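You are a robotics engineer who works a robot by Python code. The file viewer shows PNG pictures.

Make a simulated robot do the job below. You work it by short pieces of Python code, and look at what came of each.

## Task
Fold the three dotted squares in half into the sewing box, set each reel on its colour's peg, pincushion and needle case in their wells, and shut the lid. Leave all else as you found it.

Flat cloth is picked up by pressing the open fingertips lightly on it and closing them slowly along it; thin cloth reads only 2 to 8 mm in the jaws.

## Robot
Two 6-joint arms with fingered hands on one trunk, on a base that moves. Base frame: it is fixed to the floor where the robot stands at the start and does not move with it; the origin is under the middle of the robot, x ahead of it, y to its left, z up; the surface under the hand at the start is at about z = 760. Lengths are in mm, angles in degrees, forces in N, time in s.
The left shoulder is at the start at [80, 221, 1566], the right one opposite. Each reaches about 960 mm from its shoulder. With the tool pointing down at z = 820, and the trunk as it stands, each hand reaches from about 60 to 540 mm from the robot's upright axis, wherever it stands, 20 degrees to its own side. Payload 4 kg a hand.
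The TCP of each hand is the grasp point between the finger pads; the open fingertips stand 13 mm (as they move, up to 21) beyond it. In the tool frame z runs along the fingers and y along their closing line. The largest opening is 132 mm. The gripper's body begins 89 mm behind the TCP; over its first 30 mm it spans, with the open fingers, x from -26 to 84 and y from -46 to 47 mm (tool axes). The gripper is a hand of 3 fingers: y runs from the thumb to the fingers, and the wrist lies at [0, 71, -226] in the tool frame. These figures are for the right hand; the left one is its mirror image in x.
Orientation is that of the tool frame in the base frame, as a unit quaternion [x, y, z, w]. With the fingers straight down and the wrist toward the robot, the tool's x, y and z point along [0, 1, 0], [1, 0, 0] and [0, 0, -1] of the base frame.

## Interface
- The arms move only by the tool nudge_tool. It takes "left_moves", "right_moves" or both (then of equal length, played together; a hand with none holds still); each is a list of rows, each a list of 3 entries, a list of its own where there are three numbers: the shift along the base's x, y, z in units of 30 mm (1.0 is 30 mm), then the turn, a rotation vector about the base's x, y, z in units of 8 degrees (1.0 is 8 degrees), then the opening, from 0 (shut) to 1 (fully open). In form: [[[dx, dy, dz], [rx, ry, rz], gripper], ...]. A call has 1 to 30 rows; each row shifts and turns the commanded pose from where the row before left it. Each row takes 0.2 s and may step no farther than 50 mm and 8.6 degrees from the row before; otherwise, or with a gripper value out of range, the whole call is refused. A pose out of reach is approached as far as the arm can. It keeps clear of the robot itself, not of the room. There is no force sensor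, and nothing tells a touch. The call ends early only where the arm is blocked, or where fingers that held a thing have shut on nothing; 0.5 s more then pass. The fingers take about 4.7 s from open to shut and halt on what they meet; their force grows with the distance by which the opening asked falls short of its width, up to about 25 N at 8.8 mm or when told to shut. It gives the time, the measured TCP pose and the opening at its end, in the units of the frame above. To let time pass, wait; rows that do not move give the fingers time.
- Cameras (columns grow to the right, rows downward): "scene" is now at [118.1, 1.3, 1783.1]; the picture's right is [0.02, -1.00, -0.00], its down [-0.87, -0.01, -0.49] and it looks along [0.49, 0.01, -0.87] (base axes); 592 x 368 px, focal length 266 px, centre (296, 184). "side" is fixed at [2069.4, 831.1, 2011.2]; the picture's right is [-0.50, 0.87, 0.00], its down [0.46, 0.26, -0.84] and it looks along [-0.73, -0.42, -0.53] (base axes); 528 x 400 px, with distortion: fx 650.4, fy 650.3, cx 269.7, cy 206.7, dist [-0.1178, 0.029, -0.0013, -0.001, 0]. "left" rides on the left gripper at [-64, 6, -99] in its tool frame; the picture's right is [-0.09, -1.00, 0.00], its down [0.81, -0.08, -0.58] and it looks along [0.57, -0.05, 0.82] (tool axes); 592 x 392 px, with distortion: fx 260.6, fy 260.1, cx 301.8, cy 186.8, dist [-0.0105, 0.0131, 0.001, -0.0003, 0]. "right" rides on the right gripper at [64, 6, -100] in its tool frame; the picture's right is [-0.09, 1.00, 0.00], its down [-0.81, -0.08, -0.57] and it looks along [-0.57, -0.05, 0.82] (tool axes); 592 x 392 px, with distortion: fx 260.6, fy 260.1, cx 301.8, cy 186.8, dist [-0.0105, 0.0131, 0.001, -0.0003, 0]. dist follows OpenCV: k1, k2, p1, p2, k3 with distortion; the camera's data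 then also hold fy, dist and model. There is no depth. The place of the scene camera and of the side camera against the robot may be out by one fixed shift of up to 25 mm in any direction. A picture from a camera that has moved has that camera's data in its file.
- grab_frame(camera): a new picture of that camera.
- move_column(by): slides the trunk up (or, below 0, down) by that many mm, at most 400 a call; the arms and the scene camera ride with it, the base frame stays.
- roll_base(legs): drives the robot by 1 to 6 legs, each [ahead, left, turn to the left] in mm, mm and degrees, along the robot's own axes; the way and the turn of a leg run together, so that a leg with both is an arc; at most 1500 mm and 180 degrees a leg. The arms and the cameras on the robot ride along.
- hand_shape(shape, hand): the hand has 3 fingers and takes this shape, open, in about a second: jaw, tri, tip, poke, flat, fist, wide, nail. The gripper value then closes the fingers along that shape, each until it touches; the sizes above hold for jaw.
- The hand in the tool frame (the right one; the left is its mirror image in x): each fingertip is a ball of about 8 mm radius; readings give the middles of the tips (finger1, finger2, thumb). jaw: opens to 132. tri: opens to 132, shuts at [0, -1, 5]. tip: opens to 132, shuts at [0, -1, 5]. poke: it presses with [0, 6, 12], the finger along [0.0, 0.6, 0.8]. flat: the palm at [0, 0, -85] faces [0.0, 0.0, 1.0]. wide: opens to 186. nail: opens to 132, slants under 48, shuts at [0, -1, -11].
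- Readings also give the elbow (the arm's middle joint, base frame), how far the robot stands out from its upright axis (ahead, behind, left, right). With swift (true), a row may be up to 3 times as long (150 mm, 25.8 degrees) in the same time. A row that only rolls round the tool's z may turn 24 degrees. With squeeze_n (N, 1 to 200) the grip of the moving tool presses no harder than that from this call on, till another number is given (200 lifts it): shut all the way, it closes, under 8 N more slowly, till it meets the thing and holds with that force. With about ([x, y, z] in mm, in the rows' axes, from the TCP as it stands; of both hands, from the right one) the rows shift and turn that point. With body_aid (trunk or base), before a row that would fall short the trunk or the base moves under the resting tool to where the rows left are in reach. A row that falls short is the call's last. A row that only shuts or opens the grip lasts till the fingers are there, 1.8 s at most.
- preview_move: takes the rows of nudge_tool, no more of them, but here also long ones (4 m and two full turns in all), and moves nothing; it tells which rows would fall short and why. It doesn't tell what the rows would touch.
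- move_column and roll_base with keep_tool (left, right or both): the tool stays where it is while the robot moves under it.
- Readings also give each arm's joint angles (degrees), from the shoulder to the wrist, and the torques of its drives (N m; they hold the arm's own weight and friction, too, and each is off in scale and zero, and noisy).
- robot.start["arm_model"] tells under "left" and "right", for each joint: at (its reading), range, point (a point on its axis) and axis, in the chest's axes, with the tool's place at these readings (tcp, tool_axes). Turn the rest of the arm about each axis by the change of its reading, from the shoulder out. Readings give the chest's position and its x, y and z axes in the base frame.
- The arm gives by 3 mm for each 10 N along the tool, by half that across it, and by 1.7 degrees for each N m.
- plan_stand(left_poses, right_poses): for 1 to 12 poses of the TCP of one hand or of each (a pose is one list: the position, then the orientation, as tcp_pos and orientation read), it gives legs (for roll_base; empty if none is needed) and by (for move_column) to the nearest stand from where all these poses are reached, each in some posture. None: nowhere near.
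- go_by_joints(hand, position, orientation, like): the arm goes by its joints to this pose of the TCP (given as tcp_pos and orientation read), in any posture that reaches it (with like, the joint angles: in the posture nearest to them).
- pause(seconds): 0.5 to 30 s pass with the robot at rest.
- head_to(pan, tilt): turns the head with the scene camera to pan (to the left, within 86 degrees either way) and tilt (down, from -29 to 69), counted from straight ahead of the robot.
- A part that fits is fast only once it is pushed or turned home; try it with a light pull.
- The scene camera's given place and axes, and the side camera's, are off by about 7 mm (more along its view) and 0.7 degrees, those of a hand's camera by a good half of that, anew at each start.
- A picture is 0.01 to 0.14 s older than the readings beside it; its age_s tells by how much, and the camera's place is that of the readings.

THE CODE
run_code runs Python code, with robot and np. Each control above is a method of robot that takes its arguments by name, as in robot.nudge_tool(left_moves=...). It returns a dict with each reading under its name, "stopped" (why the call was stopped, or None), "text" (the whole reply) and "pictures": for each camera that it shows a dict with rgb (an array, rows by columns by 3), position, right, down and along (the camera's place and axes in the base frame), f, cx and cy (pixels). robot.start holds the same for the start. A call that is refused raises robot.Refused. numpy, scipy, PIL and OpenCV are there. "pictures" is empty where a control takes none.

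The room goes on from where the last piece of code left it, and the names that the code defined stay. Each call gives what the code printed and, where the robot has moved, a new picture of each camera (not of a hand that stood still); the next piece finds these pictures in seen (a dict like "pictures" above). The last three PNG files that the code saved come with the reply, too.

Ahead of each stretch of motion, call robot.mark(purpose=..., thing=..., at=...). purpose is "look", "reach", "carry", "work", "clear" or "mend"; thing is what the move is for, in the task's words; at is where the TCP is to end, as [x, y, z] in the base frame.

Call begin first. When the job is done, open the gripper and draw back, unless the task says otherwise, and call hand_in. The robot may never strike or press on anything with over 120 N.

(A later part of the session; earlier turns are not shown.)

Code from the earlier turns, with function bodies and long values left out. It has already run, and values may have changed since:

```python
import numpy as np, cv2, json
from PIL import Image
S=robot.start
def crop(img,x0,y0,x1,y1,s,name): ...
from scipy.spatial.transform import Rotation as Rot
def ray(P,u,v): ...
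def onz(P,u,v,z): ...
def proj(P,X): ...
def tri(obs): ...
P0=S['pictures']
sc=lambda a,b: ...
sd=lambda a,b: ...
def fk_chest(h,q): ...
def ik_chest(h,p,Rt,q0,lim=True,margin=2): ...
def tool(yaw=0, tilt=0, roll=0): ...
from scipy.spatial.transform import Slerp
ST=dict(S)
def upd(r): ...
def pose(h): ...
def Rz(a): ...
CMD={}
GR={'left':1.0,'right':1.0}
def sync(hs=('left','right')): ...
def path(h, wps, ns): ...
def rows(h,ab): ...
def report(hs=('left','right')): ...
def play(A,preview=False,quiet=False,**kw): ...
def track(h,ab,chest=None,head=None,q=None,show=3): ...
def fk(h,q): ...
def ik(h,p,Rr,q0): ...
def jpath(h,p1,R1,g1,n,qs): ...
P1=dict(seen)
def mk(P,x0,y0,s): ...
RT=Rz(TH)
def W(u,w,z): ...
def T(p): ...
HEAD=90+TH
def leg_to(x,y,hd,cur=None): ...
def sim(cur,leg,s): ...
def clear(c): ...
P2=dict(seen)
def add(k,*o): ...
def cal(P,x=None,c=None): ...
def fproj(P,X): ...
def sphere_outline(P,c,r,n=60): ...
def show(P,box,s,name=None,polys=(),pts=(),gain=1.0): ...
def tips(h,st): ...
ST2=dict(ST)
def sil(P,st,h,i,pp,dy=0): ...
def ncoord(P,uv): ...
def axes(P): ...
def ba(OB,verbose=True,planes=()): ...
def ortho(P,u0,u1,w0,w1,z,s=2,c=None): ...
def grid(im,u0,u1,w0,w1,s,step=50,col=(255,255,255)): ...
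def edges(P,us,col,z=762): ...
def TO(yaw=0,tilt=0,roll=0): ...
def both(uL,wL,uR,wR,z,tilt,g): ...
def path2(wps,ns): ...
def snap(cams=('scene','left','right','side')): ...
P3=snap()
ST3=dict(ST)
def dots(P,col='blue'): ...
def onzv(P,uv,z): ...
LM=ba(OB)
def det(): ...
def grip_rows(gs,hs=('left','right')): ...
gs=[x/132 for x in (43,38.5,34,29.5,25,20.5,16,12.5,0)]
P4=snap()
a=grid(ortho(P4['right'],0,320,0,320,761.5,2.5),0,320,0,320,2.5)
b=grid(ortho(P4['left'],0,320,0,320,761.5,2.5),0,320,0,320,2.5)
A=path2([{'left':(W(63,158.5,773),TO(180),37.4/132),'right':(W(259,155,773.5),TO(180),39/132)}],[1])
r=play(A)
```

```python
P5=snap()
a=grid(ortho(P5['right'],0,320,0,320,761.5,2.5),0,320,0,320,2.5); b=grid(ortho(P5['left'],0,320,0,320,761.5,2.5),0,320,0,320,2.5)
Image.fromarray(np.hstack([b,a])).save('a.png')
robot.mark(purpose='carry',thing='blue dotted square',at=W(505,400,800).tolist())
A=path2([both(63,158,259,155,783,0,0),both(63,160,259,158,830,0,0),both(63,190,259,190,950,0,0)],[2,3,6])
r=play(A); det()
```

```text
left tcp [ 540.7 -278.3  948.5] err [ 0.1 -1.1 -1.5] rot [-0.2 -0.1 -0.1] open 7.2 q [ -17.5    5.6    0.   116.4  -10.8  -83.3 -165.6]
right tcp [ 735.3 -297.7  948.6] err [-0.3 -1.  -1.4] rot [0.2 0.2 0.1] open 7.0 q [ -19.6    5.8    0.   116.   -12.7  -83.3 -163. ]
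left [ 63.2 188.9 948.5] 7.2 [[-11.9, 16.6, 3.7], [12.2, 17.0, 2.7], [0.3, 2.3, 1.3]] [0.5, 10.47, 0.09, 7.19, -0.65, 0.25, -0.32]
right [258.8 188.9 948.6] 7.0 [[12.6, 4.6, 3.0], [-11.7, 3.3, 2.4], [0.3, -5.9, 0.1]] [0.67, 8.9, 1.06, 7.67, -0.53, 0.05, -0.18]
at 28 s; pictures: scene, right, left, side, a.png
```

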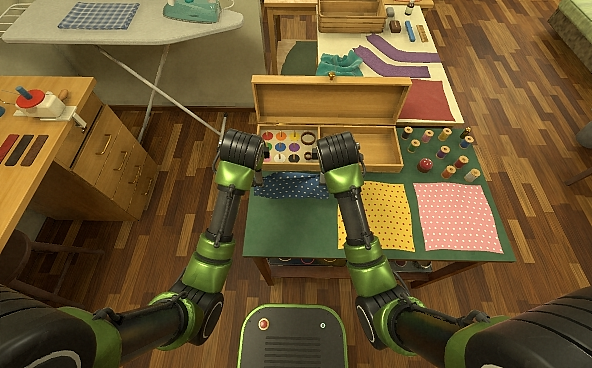

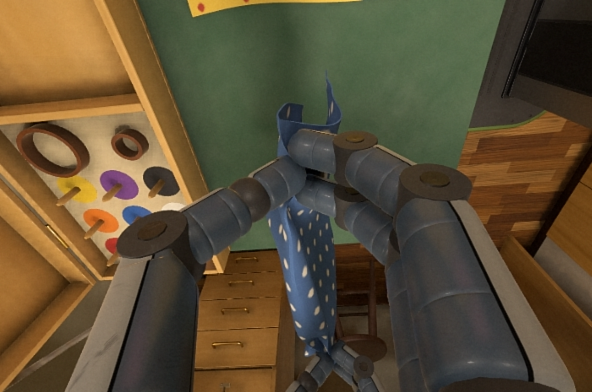

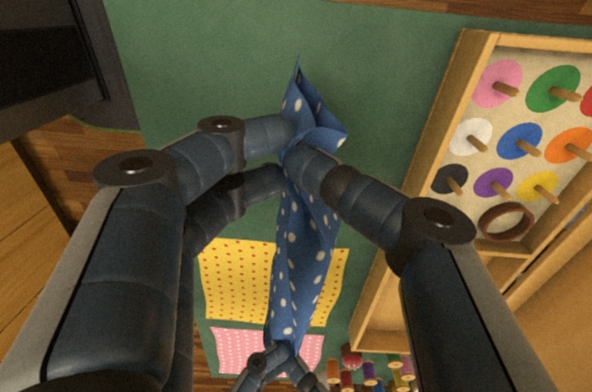

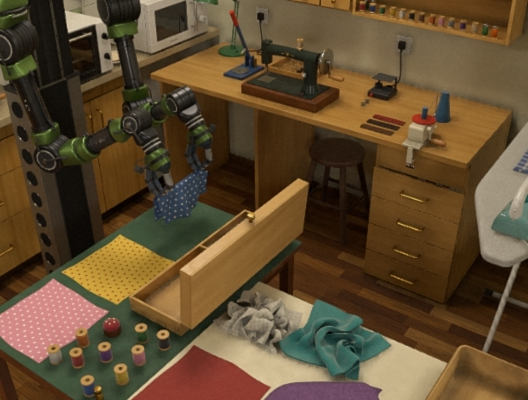

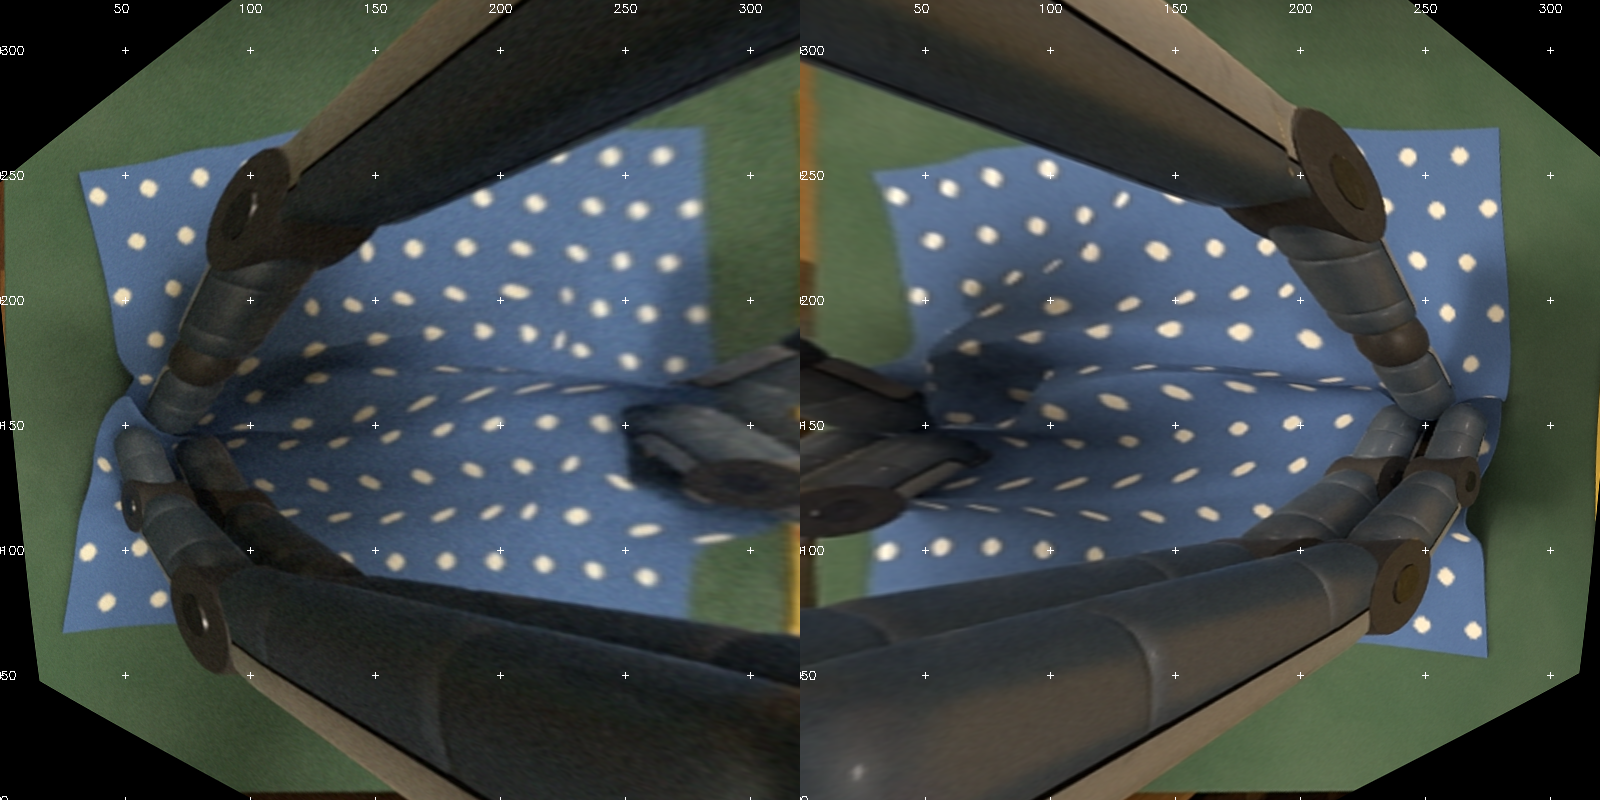

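```python
P6=snap(); ST6=dict(ST)
a=show(P6['right'],(240,50,380,392),3,gain=1.4); b=show(P6['left'],(230,40,370,382),3,gain=1.4)
Image.fromarray(np.hstack([b,a])).save('a.png')
show(P6['side'],(130,130,240,240),8,'b.png',gain=1.5)
show(P6['scene'],(235,150,345,220),8,'c.png',gain=1.5)
```

```text
at 28 s; pictures: a.png, b.png, c.png
```

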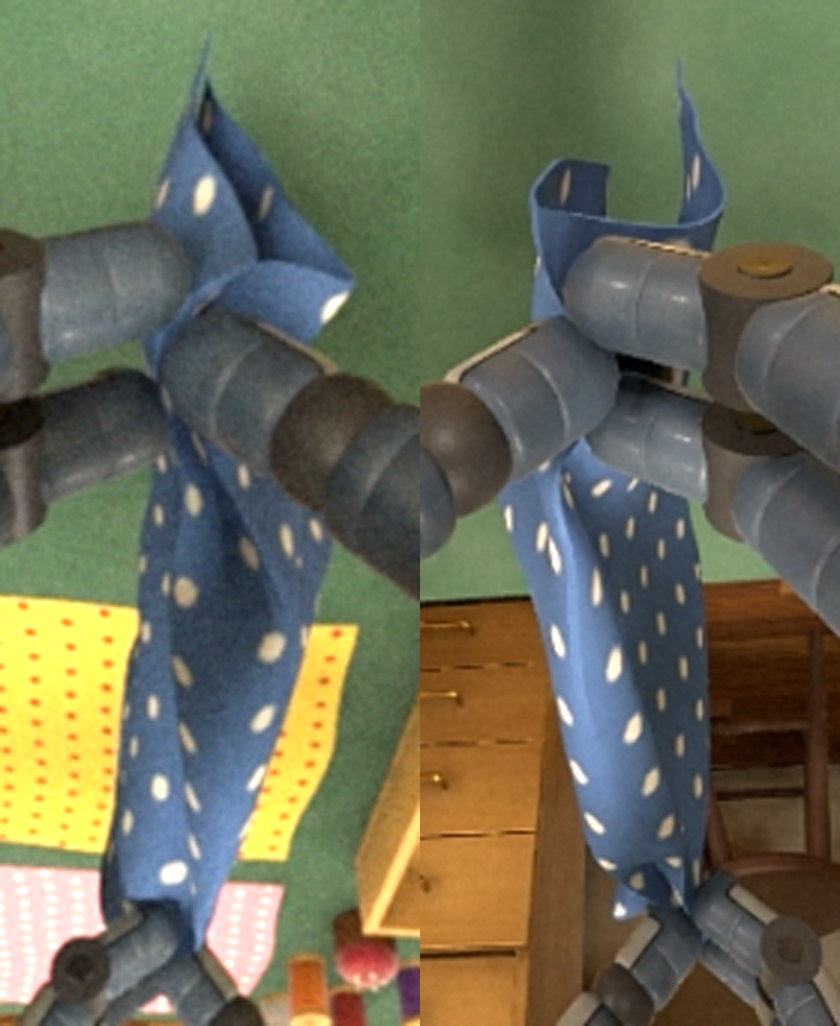

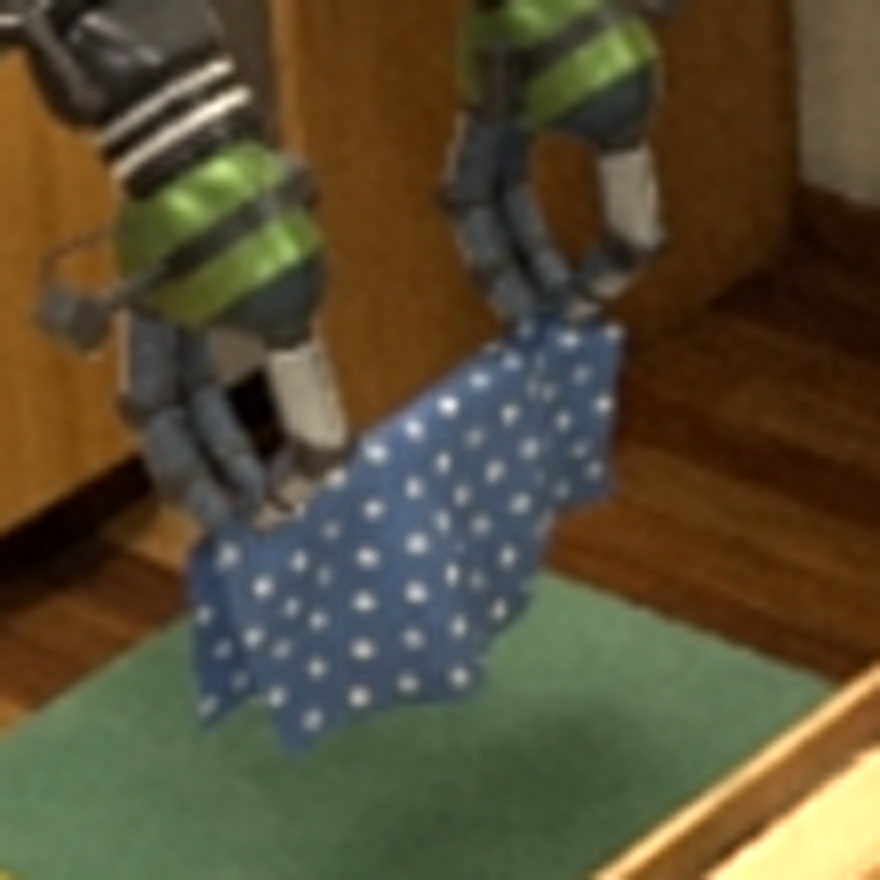

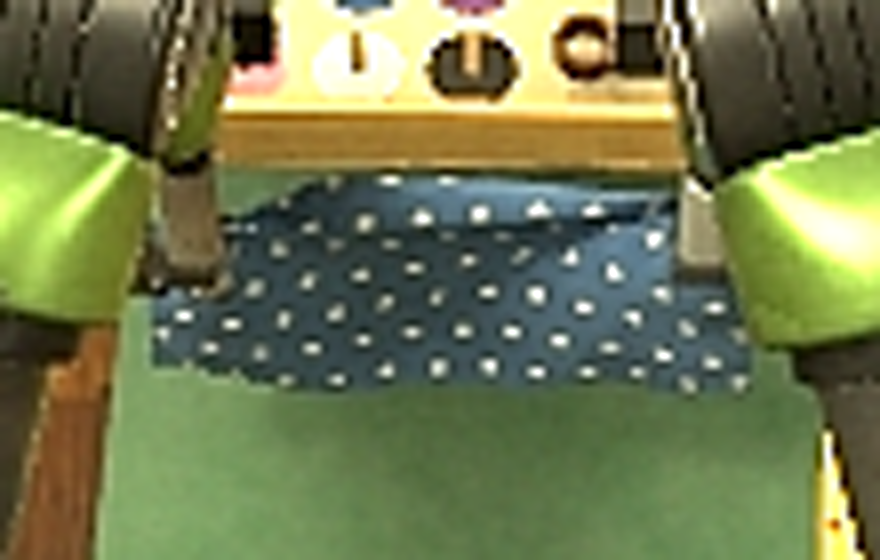

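```python
sd6=mk(cal(P6['side']),130,130,8); s6=mk(cal(P6['scene']),235,150,8); l6=mk(cal(P6['left']),230,40,3); r6=mk(cal(P6['right']),240-140,50,3)
def t3(*o): X,e=tri(list(o)); return T(X),e
print('near R',t3(sd6(203,725),s6(748,390),r6(680,62)))
print('far R',t3(sd6(293,752),r6(608,166)))
print('near L',t3(s6(153,363),l6(207,37)))
print('far L',t3(sd6(610,497),l6(208,75)))
def onw(o,w):
    p,d=ray(*o); p=T(p); d=d@RT; return p+d*(w-p[1])/d[1]
print(onw(sd6(480,693),205),onw(s6(440,392),175))
# box floor and inner corners
for nm,o in {'floor divF':[mk(cal(P2['right']),0,0,3)(922,936),mk(cal(P2['scene']),235,65,6)(518,410)],'floor FR':[mk(cal(P1['right']),40,40,3)(706,812),mk(cal(P1['left']),110,60,3)(558,766),mk(cal(P2['scene']),235,65,6)(930,412)]}.items(): print(nm,t3(*o))
Image.fromarray(grid(ortho(P3['scene'],0,900,280,600,809,2),0,900,280,600,2)).save('a.png')
S2c=mk(cal(P2['scene']),235,65,6); S1c=mk(cal(P1['scene']),190,50,5); L1c=mk(cal(P1['left']),110,60,3); SDc=mk(cal(P0['side']),0,170,4)
print('lid top front L',t3(S2c(98,100),S1c(80,418),L1c(1056,680)),'lid top front R',t3(S2c(1062,112),S1c(592,98),SDc(722,396)),'back R',t3(S2c(1047,75),S1c(565,76),SDc(765,421)))
```

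```text
near R (array([276.6, 168.2, 850.7]), [2.0, 4.5, 3.8])
far R (array([251.6, 188.9, 833.1]), [0.5, 0.5])
near L (array([ 31.7, 178.8, 846.1]), [2.2, 2.2])
far L (array([ 41.5, 181. , 846.9]), [0.0, 0.0])
[156.5 205.  817. ] [147.1 175.  830.1]
floor divF (array([261.8, 507.2, 770.6]), [1.0, 1.0])
floor FR (array([546.5, 507.1, 772.9]), [4.1, 1.7, 4.8])
lid top front L (array([   6.2,  535.1, 1000.9]), [1.1, 2.1, 1.1]) lid top front R (array([ 553.7,  535.2, 1000.3]), [2.2, 1.7, 0.7]) back R (array([554.9, 572.1, 998.6]), [3.1, 2.6, 1.1])
at 28 s; pictures: a.png
```

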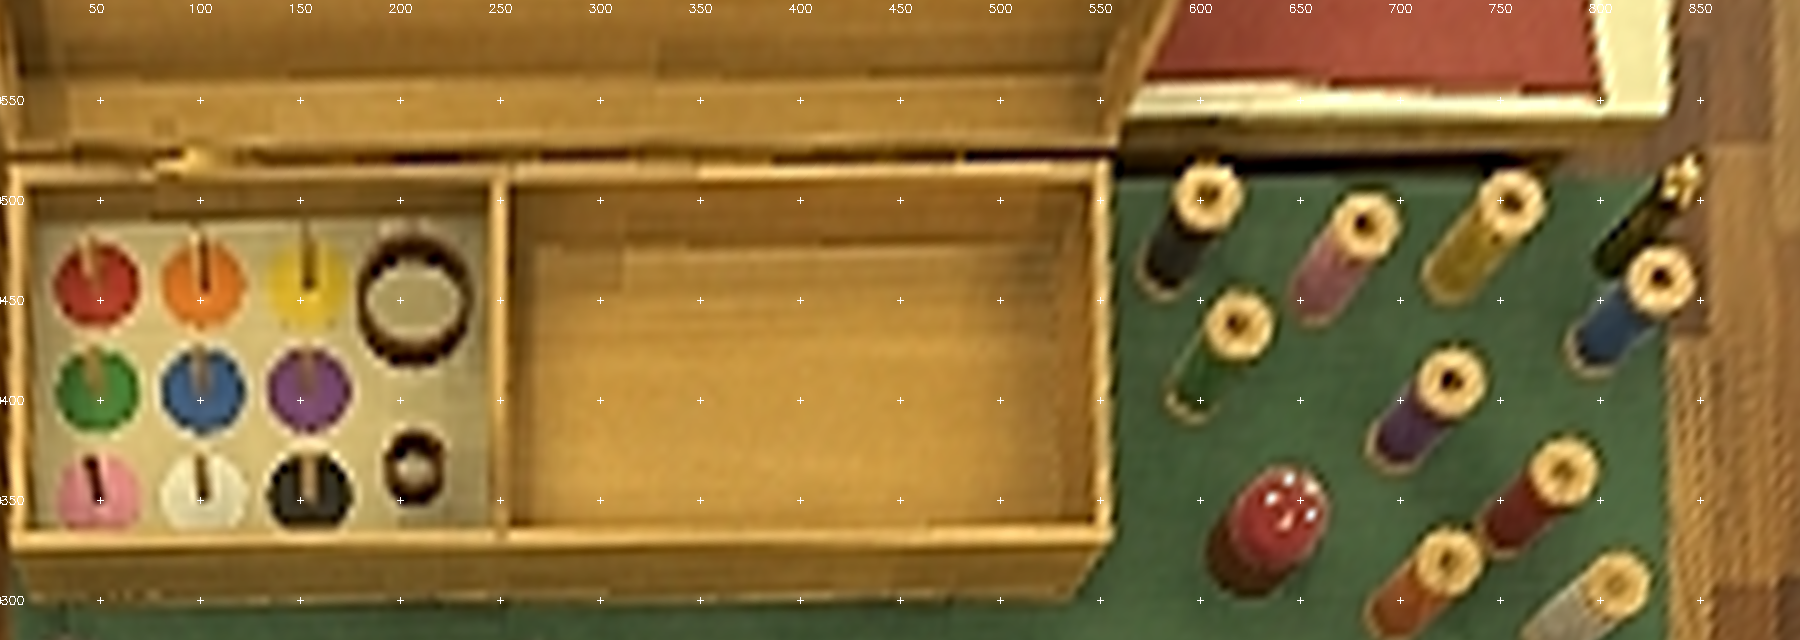

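```python
def toolray(P,st,h,u,v):
    o,d=ray(cal(P),u,v); p=np.array(st[h+'_tcp_pos']);Rr=Rot.from_quat(st[h+'_orientation']).as_matrix(); return (o-p)@Rr,d@Rr
def onx(P,st,h,u,v,x):
    o,d=toolray(P,st,h,u,v); return o+d*(x-o[0])/d[0]
for nm,P,st,pp in [('7',P6['right'],ST6,[(355,139,21),(435,179,23),(143,235,11)]),('48',P3['right'],ST3,[(422,134,21),(505,184,23),(104,246,11)]),('59',P2['right'],ST2,[(437,135,21),(518,187,23),(91,249,11)]),('132',P0['right'],S,[(503,133,21),(540,191,23),(88,257,11)])]:
    print(nm,[onx(P,st,'right',*q) for q in pp],st['right_fingertips'])
show(P6['right'],(90,100,520,392),3,'a.png',gain=1.5)
```

```text
7 [array([ 21. ,  21.7, -14.8]), array([ 23. ,  36. , -45.2]), array([ 11. , -43.7, -45.1])] [[12.6, 4.6, 3.0], [-11.7, 3.3, 2.4], [0.3, -5.9, 0.1]]
48 [array([ 21. ,  44.2, -15.4]), array([ 23. ,  49.8, -49.2]), array([ 11. , -53.2, -48.4])] [[11.9, 32.0, 5.0], [-12.0, 31.8, 4.7], [0.5, -32.7, 3.7]]
59 [array([ 21. ,  48.7, -16.7]), array([ 23. ,  52.1, -50.4]), array([ 11. , -56.3, -49. ])] [[12.0, 37.6, 4.5], [-12.8, 37.2, 4.9], [0.3, -38.8, 3.6]]
132 [array([ 21. ,  68.2, -19.2]), array([ 23. ,  55. , -52.4]), array([ 11. , -55.8, -51.9])] [[12.0, 73.2, 4.9], [-12.0, 73.4, 4.4], [-0.6, -74.8, 3.8]]
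at 28 s; pictures: a.png
```

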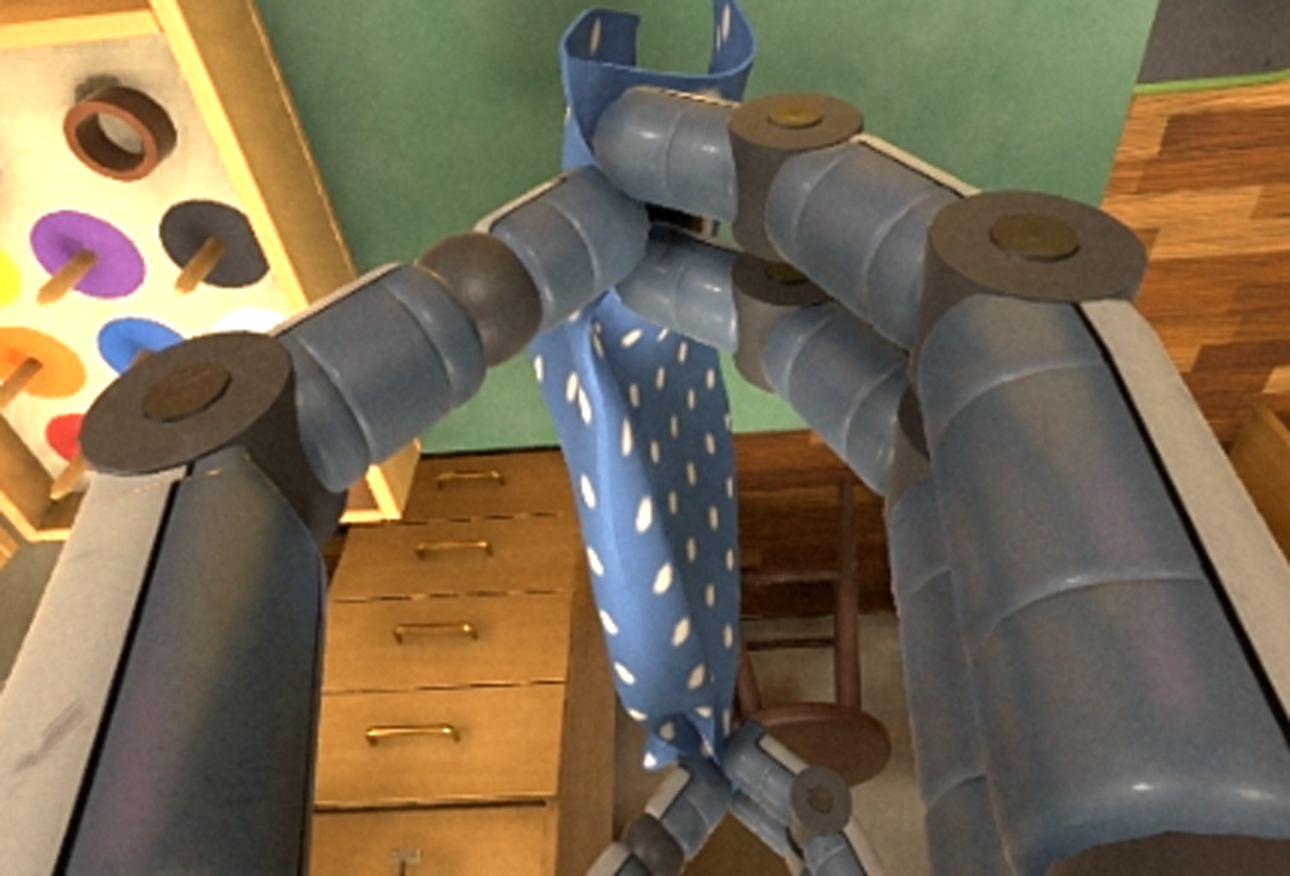

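```python
def drive(u,w,hd=None,**kw):
    g=W(u,w,0); leg=[float(x) for x in leg_to(g[0],g[1],HEAD if hd is None else hd)]
    old=ST['robot x, y, heading']; r=upd(robot.roll_base(legs=[leg],**kw)); new=ST['robot x, y, heading']
    if r['stopped']: print('STOPPED',r['stopped'])
    print('base',T([*new[:2],0])[:2],new[2]-HEAD); sync(); return r
r=drive(406,-318); det()
def smooth(wps,n):
    # wps: list of (pos,R,g) incl. start; spline by chord length, n rows with eased ends
    from scipy.interpolate import PchipInterpolator
    Pp=np.array([w[0] for w in wps],float); d=np.r_[0,np.cumsum(np.linalg.norm(np.diff(Pp,axis=0),axis=1)+1e-3)]
    s=np.linspace(0,1,n+1)[1:]; s=(0.5*s+0.5*(3*s*s-2*s**3))*d[-1]; s=np.minimum(s,d[-1])
    X=PchipInterpolator(d,Pp)(s); Rs=Slerp(d,Rot.from_matrix([w[1] for w in wps]))(s).as_matrix(); G=np.interp(s,d,[w[2] for w in wps])
    return list(zip(X,Rs,G))
def lay(uL,uR,dz=0):
    over=[both(uL,300,uR,300,962,6,0),both(uL,420,uR,420,960,13,0),both(uL,483,uR,483,940,15,0),both(uL,490,uR,490,908+dz,15,0)]
    sweep=[both(uL,w,uR,w,z,t,0) for w,z,t in [(490,908+dz,15),(483,890+dz,15),(463,867+dz,13),(439,846+dz,10),(414,828+dz*.8,6),(392,814+dz*.6,2),(377,807+dz*.5,0)]]
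    A={h:smooth([(CMD[h][0],CMD[h][1],0)]+[w[h] for w in over],14) for h in ('left','right')}
    B={h:smooth([w[h] for w in sweep],14) for h in ('left','right')}
    return A,B
A,B=lay(308,504)
AB={h:A[h]+B[h] for h in A}
for h in A: track(h,AB[h],show=4)
r=play(AB,preview=True)
```

```text
base [ 400.6 -317.2] -0.7999999999999972
left [303.7 200.9 948. ] 7.2 [[-11.9, 16.6, 3.7], [12.2, 17.0, 2.7], [0.3, 2.3, 1.3]] [0.57, 9.91, 0.21, 7.38, -0.55, 0.35, -0.26]
right [499.  197.1 948.9] 7.0 [[12.6, 4.6, 3.0], [-11.7, 3.3, 2.4], [0.3, -5.9, 0.1]] [1.67, 8.89, 0.81, 7.48, -0.6, 0.15, -0.25]
left 0 [ -16.9    7.4    0.   113.8  -10.7  -82.1 -165.7] 0.0 elb [ 650.3 -635.5 1030. ]
left 4 [ -15.    16.9    0.   101.4  -11.8  -73.7 -165.5] 0.0 elb [ 669.3 -579.6 1049.3]
left 8 [ -12.5   28.9    0.    80.3  -12.4  -58.  -165.2] 0.0 elb [ 685.8 -512.3 1087.2]
left 12 [ -11.1   39.8    0.    54.8  -14.8  -41.3 -161.8] 0.0 elb [ 697.4 -458.5 1133.6]
left 16 [ -11.2   38.8    0.    50.1  -16.7  -36.3 -159.3] 0.0 elb [ 696.7 -463.1 1129. ]
left 20 [ -11.7   34.5    0.    52.9  -15.4  -38.9 -159.9] 0.0 elb [ 692.2 -483.4 1109.9]
left 24 [ -12.1   31.6    0.    54.8  -12.5  -44.6 -161.6] 0.0 elb [ 689.  -497.7 1098. ]
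left 27 [ -12.3   29.9    0.    56.5  -11.3  -47.9 -162.3] 0.0 elb [ 686.8 -506.9 1091.1]
right 0 [ -18.8    7.7    0.   113.4  -12.2  -82.1 -163.7] 0.0 elb [1036.1 -678.6 1030.3]
right 4 [ -15.6   17.2    0.   100.9  -11.   -73.5 -166.4] 0.0 elb [1031.6 -619.3 1050.1]
right 8 [ -13.2   29.4    0.    79.4  -11.7  -57.5 -166. ] 0.0 elb [1029.4 -549.  1089.3]
right 12 [ -11.9   40.8    0.    52.9  -14.1  -40.3 -162.7] 0.0 elb [1029.  -492.3 1138.5]
right 16 [ -12.1   40.     0.    48.   -16.   -35.1 -160.2] 0.0 elb [1028.7 -496.3 1134.4]
right 20 [ -12.5   35.6    0.    51.1  -14.6  -37.9 -160.8] 0.0 elb [1028.9 -517.2 1114.5]
right 24 [ -12.8   32.7    0.    53.   -11.9  -43.7 -162.5] 0.0 elb [1029.1 -532.  1102.1]
right 27 [ -13.    30.8    0.    54.9  -10.7  -47.1 -163.2] 0.0 elb [1029.4 -541.5 1094.8]
every row is in reach
left fingertips at the last pose, as now bent (base frame): [[790.0, -130.0, 803.0], [814.0, -133.0, 804.0], [804.0, -118.0, 806.0]]
right fingertips at the last pose, as now bent (base frame): [[1011.0, -140.0, 805.0], [987.0, -138.0, 805.0], [1000.0, -129.0, 808.0]]
at 32 s; pictures: scene, right, left, side
```

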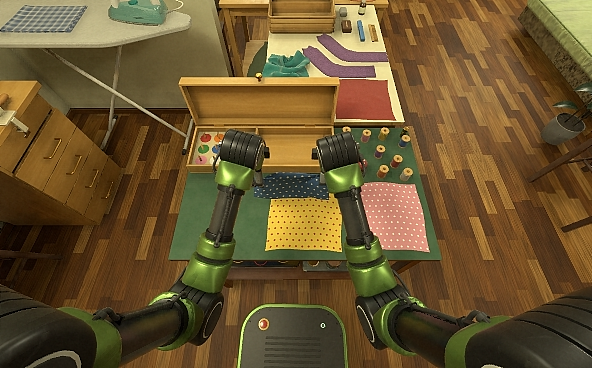

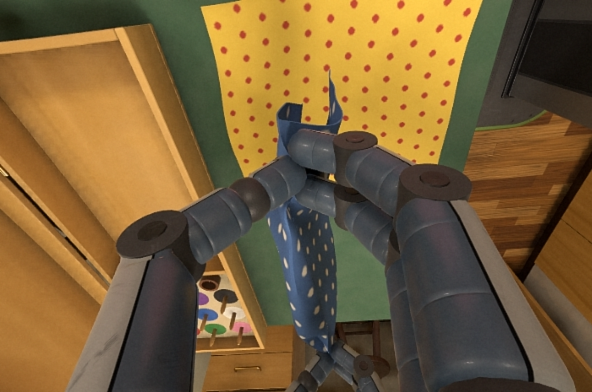

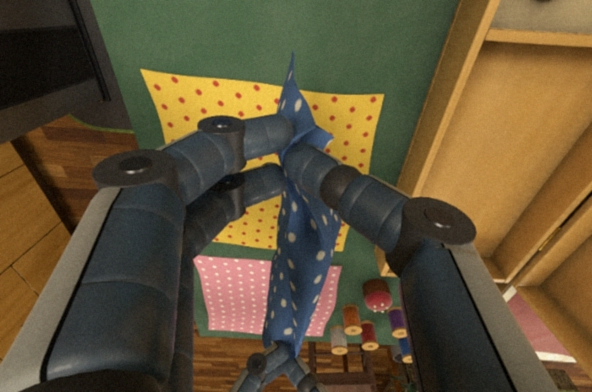

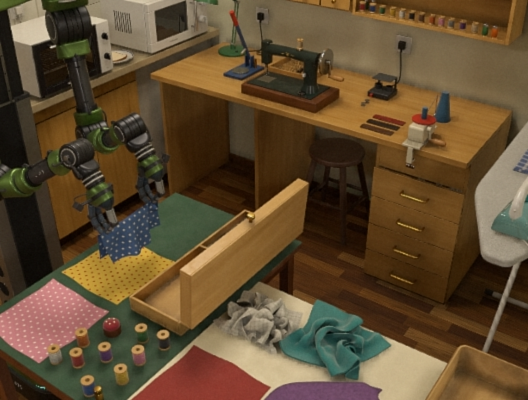

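```python
P7=snap()
print(T(onz(cal(P7['right']),201,7,761.5)),T(LM['yelFR']),T(onz(cal(P7['left']),384,94,761.5)),T(LM['yelFL']))
edges(P7['scene'],[348,445,540],'yellow')
r=play(A); det()
```

```text
[568.6 280.9 761.5] [568.7 281.8 761.9] [319.2 284.9 761.5] [319.3 283.6 762.5]
yellow 348 36.5 222.5 mid 129.5
yellow 445 34.5 225.5 mid 130.0
yellow 540 29.5 244.5 mid 137.0
left tcp [814.9  -2.4 908.1] err [0.8 0.6 0.1] rot [-0.   0.3  0.3] open 7.0 q [ -11.4   39.2    0.    53.9  -16.2  -39.6 -160.5]
right tcp [1009.   -22.3  907.7] err [-0.2  0.2 -0.3] rot [-0.3  0.2  0.2] open 5.6 q [ -11.9   40.2    0.    52.2  -14.4  -38.9 -162.2]
left [308.7 490.7 908.1] 7.0 [[-11.9, 16.6, 3.7], [12.2, 17.0, 2.7], [0.3, 2.3, 1.3]] [0.44, 19.84, 0.01, 8.0, -0.73, 0.54, -0.22]
right [503.8 490.2 907.7] 5.6 [[12.6, 4.6, 3.0], [-11.7, 3.3, 2.4], [0.3, -5.9, 0.1]] [1.18, 17.39, 0.28, 8.31, -0.36, 0.35, -0.19]
at 36 s; pictures: scene, right, left, side
```

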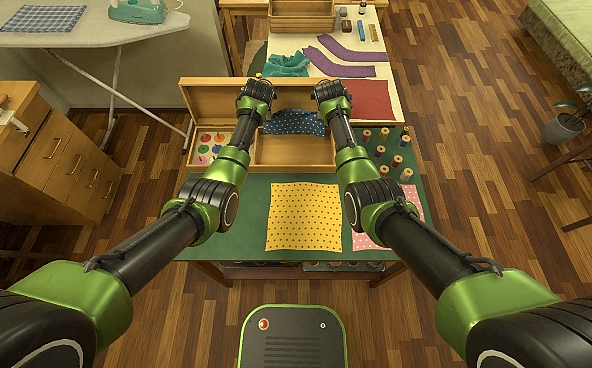

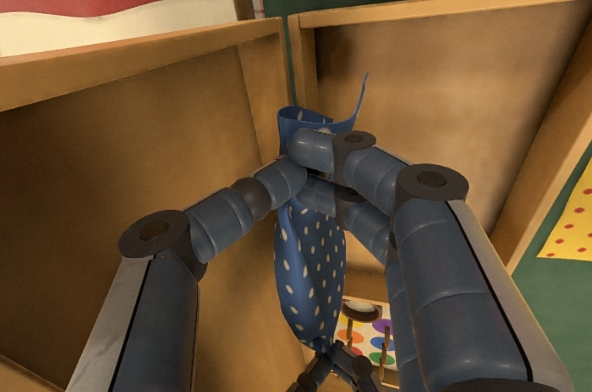

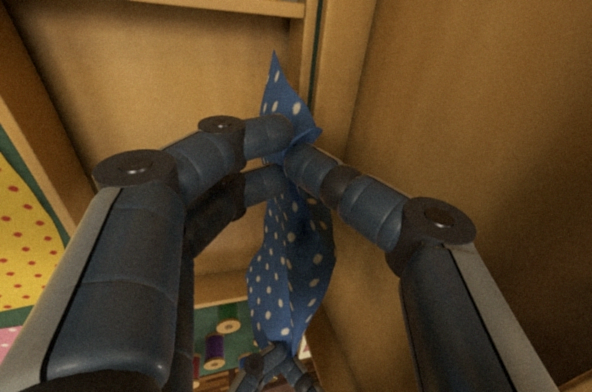

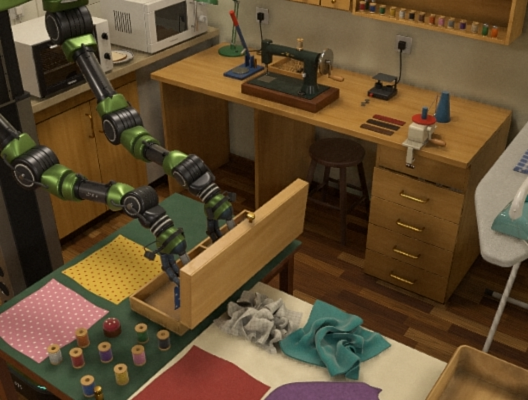

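```python
robot.mark(purpose='work',thing='blue dotted square',at=W(504,377,807).tolist())
r=play(B); det()
```

```text
left tcp [ 804.2 -115.4  807.1] err [1.3 0.1 0.1] rot [-0.2  0.1  0.2] open 7.0 q [ -12.6   29.1    0.    58.5  -11.5  -49.  -162.1]
right tcp [ 998.3 -134.9  806.9] err [ 0.3  0.  -0.1] rot [0.  0.2 0.1] open 5.4 q [ -13.    29.7    0.    57.5  -10.3  -48.1 -163.6]
left [309.3 377.2 807.1] 7.0 [[-11.9, 16.6, 3.7], [12.2, 17.0, 2.7], [0.3, 2.3, 1.3]] [1.04, 17.89, 0.06, 7.65, -0.52, 0.23, -0.29]
right [504.3 377.1 806.9] 5.4 [[12.6, 4.6, 3.0], [-11.7, 3.3, 2.4], [0.3, -5.9, 0.1]] [0.21, 15.49, 0.92, 7.37, -0.24, 0.06, -0.18]
at 39 s; pictures: scene, right, left, side
```

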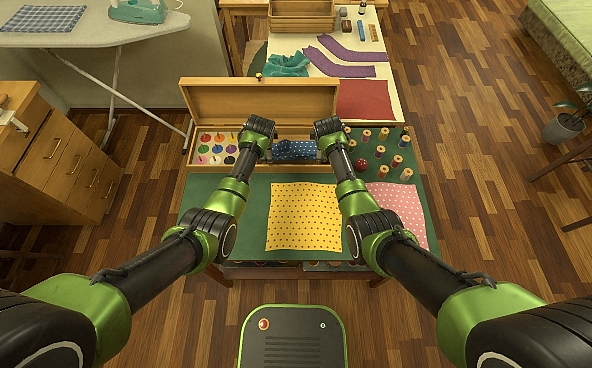

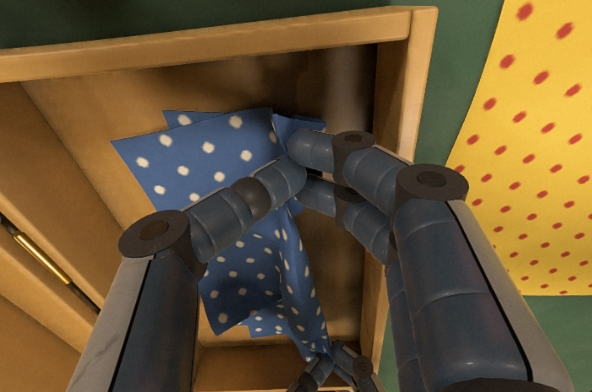

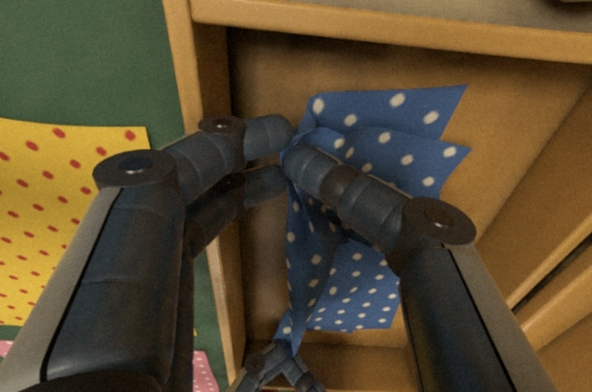

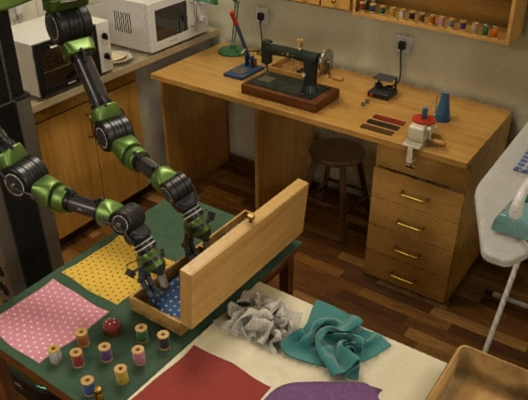

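```python
def boxview(PP,z=770,cams=('left','right','scene'),name='a.png',g=1.3):
    ims=[grid(np.clip(ortho(PP[c],240,570,320,530,z,2.5)*g,0,255).astype(np.uint8),240,570,320,530,2.5) for c in cams]
    while len(ims)%2: ims.append(ims[0]*0)
    Image.fromarray(np.vstack([np.hstack(ims[i:i+2]) for i in range(0,len(ims),2)])).save(name)
P8=snap(); boxview(P8)
```

```text
at 39 s; pictures: a.png
```

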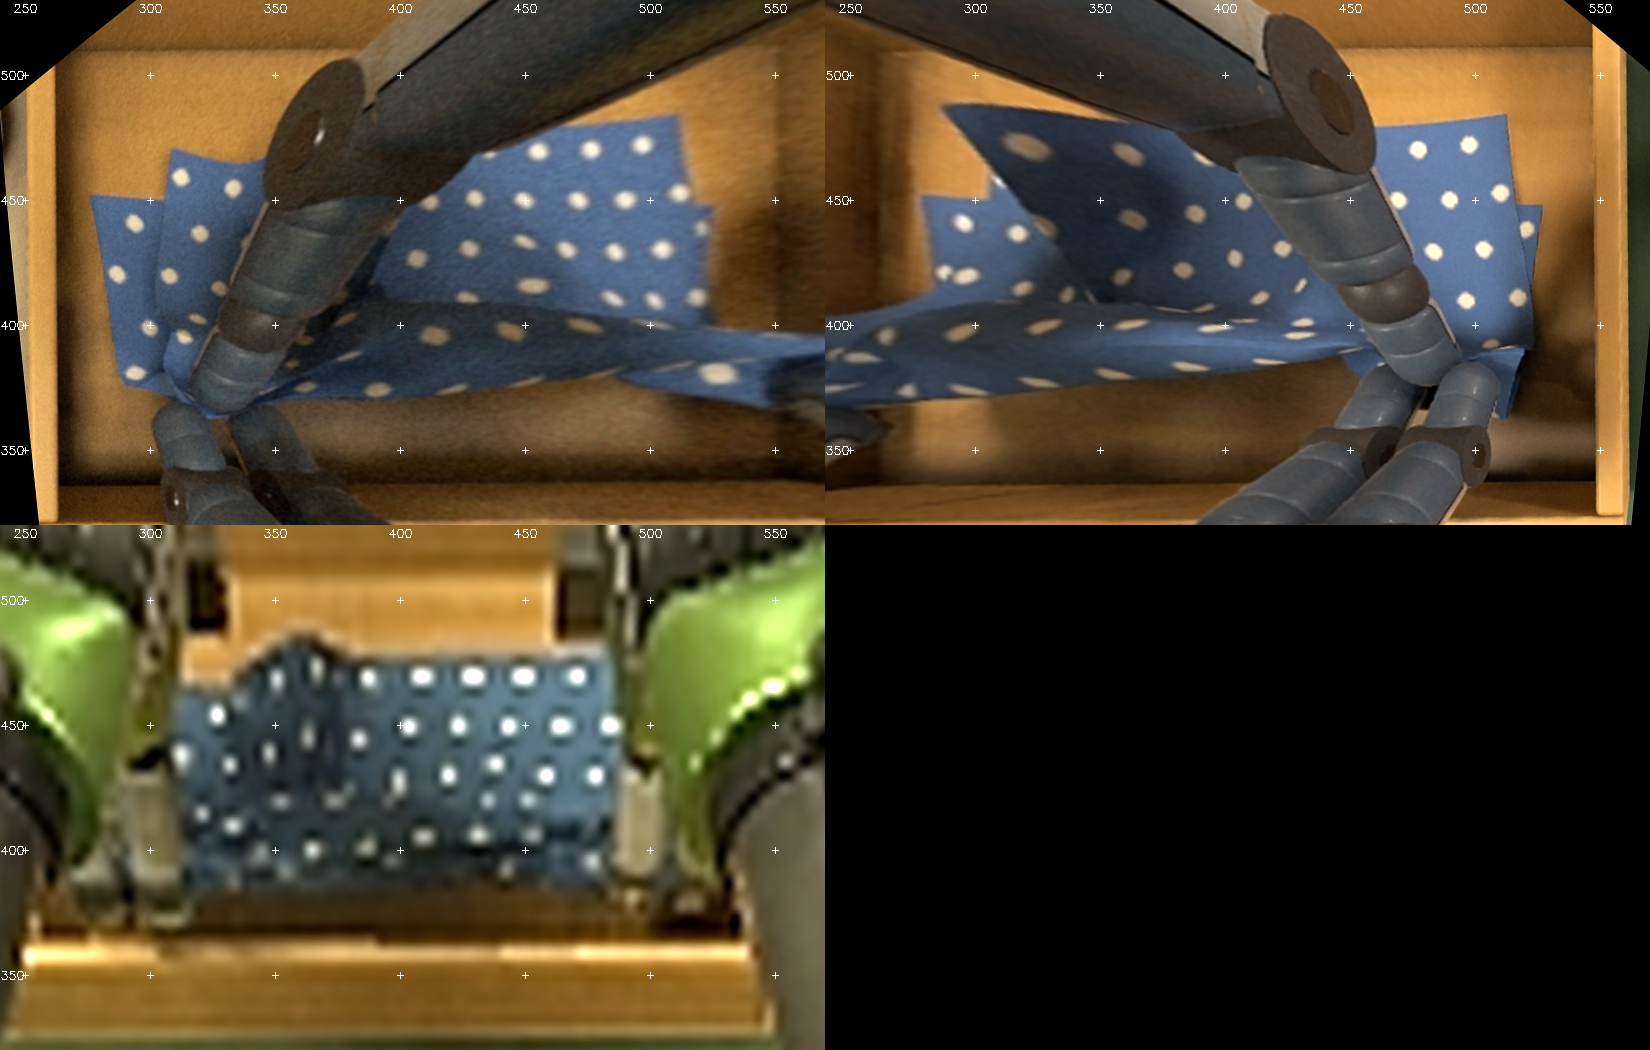

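```python
robot.mark(purpose='clear',thing='blue dotted square',at=W(504,365,900).tolist())
g=30/132
A=path2([both(308,378,504,377,807,0,g),both(308,378,504,377,807,0,g),both(308,376,504,376,825,0,g),both(308,360,504,360,890,0,0.36)],[1,1,2,3])
A={h:[(CMD[h][0],CMD[h][1],g)]+A[h][1:] for h in A}
r=play(A); det()
P9=snap()
```

```text
left tcp [ 801.6 -132.2  890.2] err [0.4 0.2 0.2] rot [-0.2  0.1  0.2] open 46.6 q [ -12.9   25.8    0.    77.6   -9.8  -64.7 -165.2]
right tcp [ 997.6 -152.   890.9] err [ 1.3 -0.2  0.9] rot [0.  0.1 0.1] open 46.1 q [ -13.3   26.2    0.    77.1   -8.8  -64.1 -166.4]
left [308.3 360.2 890.2] 46.6 [[-12.7, 32.6, 5.3], [11.6, 31.7, 4.7], [0.6, -31.8, 5.1]] [-0.26, 17.28, 0.11, 7.79, -0.25, 0.52, -0.06]
right [505.3 360.  890.9] 46.1 [[12.2, 31.0, 5.1], [-11.5, 30.7, 6.8], [0.3, -33.0, 3.6]] [-0.3, 15.62, 0.11, 7.75, 0.0, 0.08, -0.15]
at 43 s; pictures: scene, right, left, side
```

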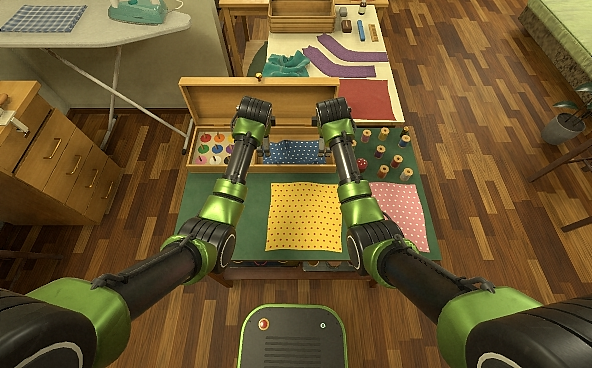

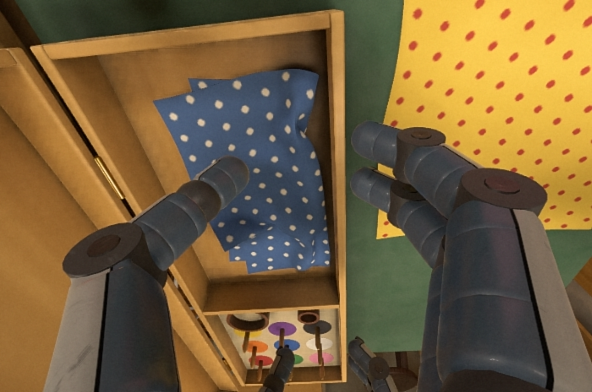

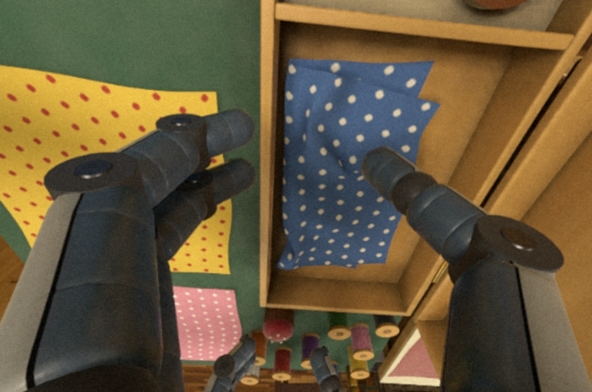

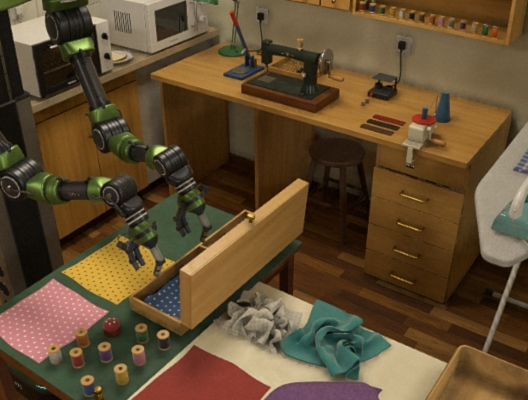

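```python
P9=snap(); boxview(P9)
```

```text
at 43 s; pictures: a.png
```

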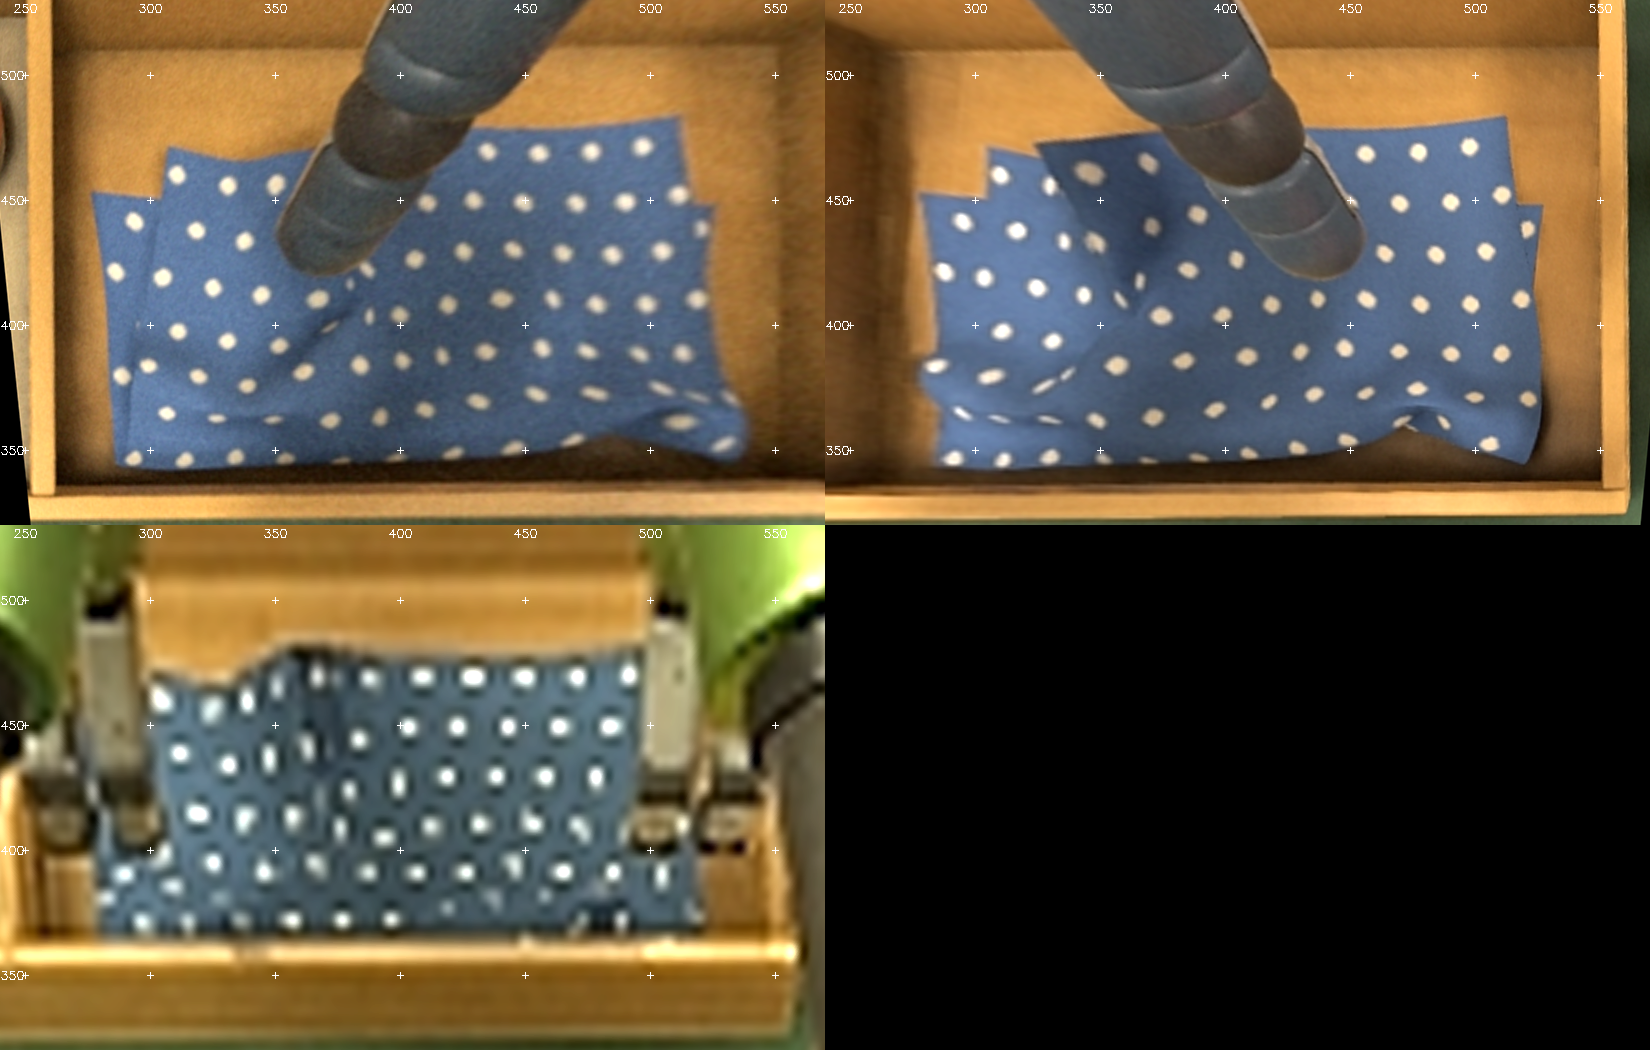

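```python
def tipspose(u,w,z,tilt,op):
    Rr=TO(180,tilt); return (W(u,w,z)-Rr@np.array([0,8+op/2,5.]),Rr,op/132)
def tb(L,Rr,z,tilt=20,op=14): return {'left':tipspose(*L,z,tilt,op),'right':tipspose(*Rr,z,tilt,op)}
robot.mark(purpose='work',thing='blue dotted square',at=tipspose(507,457,775.5,20,14)[0].tolist())
A=path2([tb((322,440),(497,450),850),tb((325,460),(494,475),795),tb((325,460),(494,475),775.5)],[4,4,3])
r=play(A); det(); print([T(tips(h,ST)[i]) for h in A for i in range(3)])
```

```text
left tcp [829.6 -22.9 799. ] err [ 0.3 -0.7 13.7] rot [ 0.1  0.3 -0.1] open 14.2 q [ -13.6   39.5    0.    32.3  -46.1  -17.5 -128.3]
right tcp [999.8 -25.2 802.7] err [ 0.8 -1.1 17.4] rot [ 0.1 -0.1  0.1] open 12.2 q [-13.2  49.9   0.   12.6 -75.7 -11.1 -98.4]
left [325.4 471.7 799. ] 14.2 [[-11.9, 14.9, 4.7], [12.4, 15.2, 4.8], [0.6, -16.2, 3.8]] [-0.21, 19.56, 0.15, 7.82, -0.22, 0.35, -0.11]
right [494.9 486.4 802.7] 12.2 [[12.1, 14.8, 5.3], [-12.2, 15.3, 5.5], [0.3, -14.2, 4.1]] [0.88, 20.67, 0.46, 9.52, -0.4, 0.25, -0.03]
[array([313.4, 459.4, 789.5]), array([337.7, 459.1, 789.2]), array([326. , 488.3, 801. ]), array([507.1, 474.3, 792.7]), array([482.8, 473.9, 792.3]), array([495.2, 501.1, 803.7])]
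at 46 s; pictures: scene, right, left, side
```

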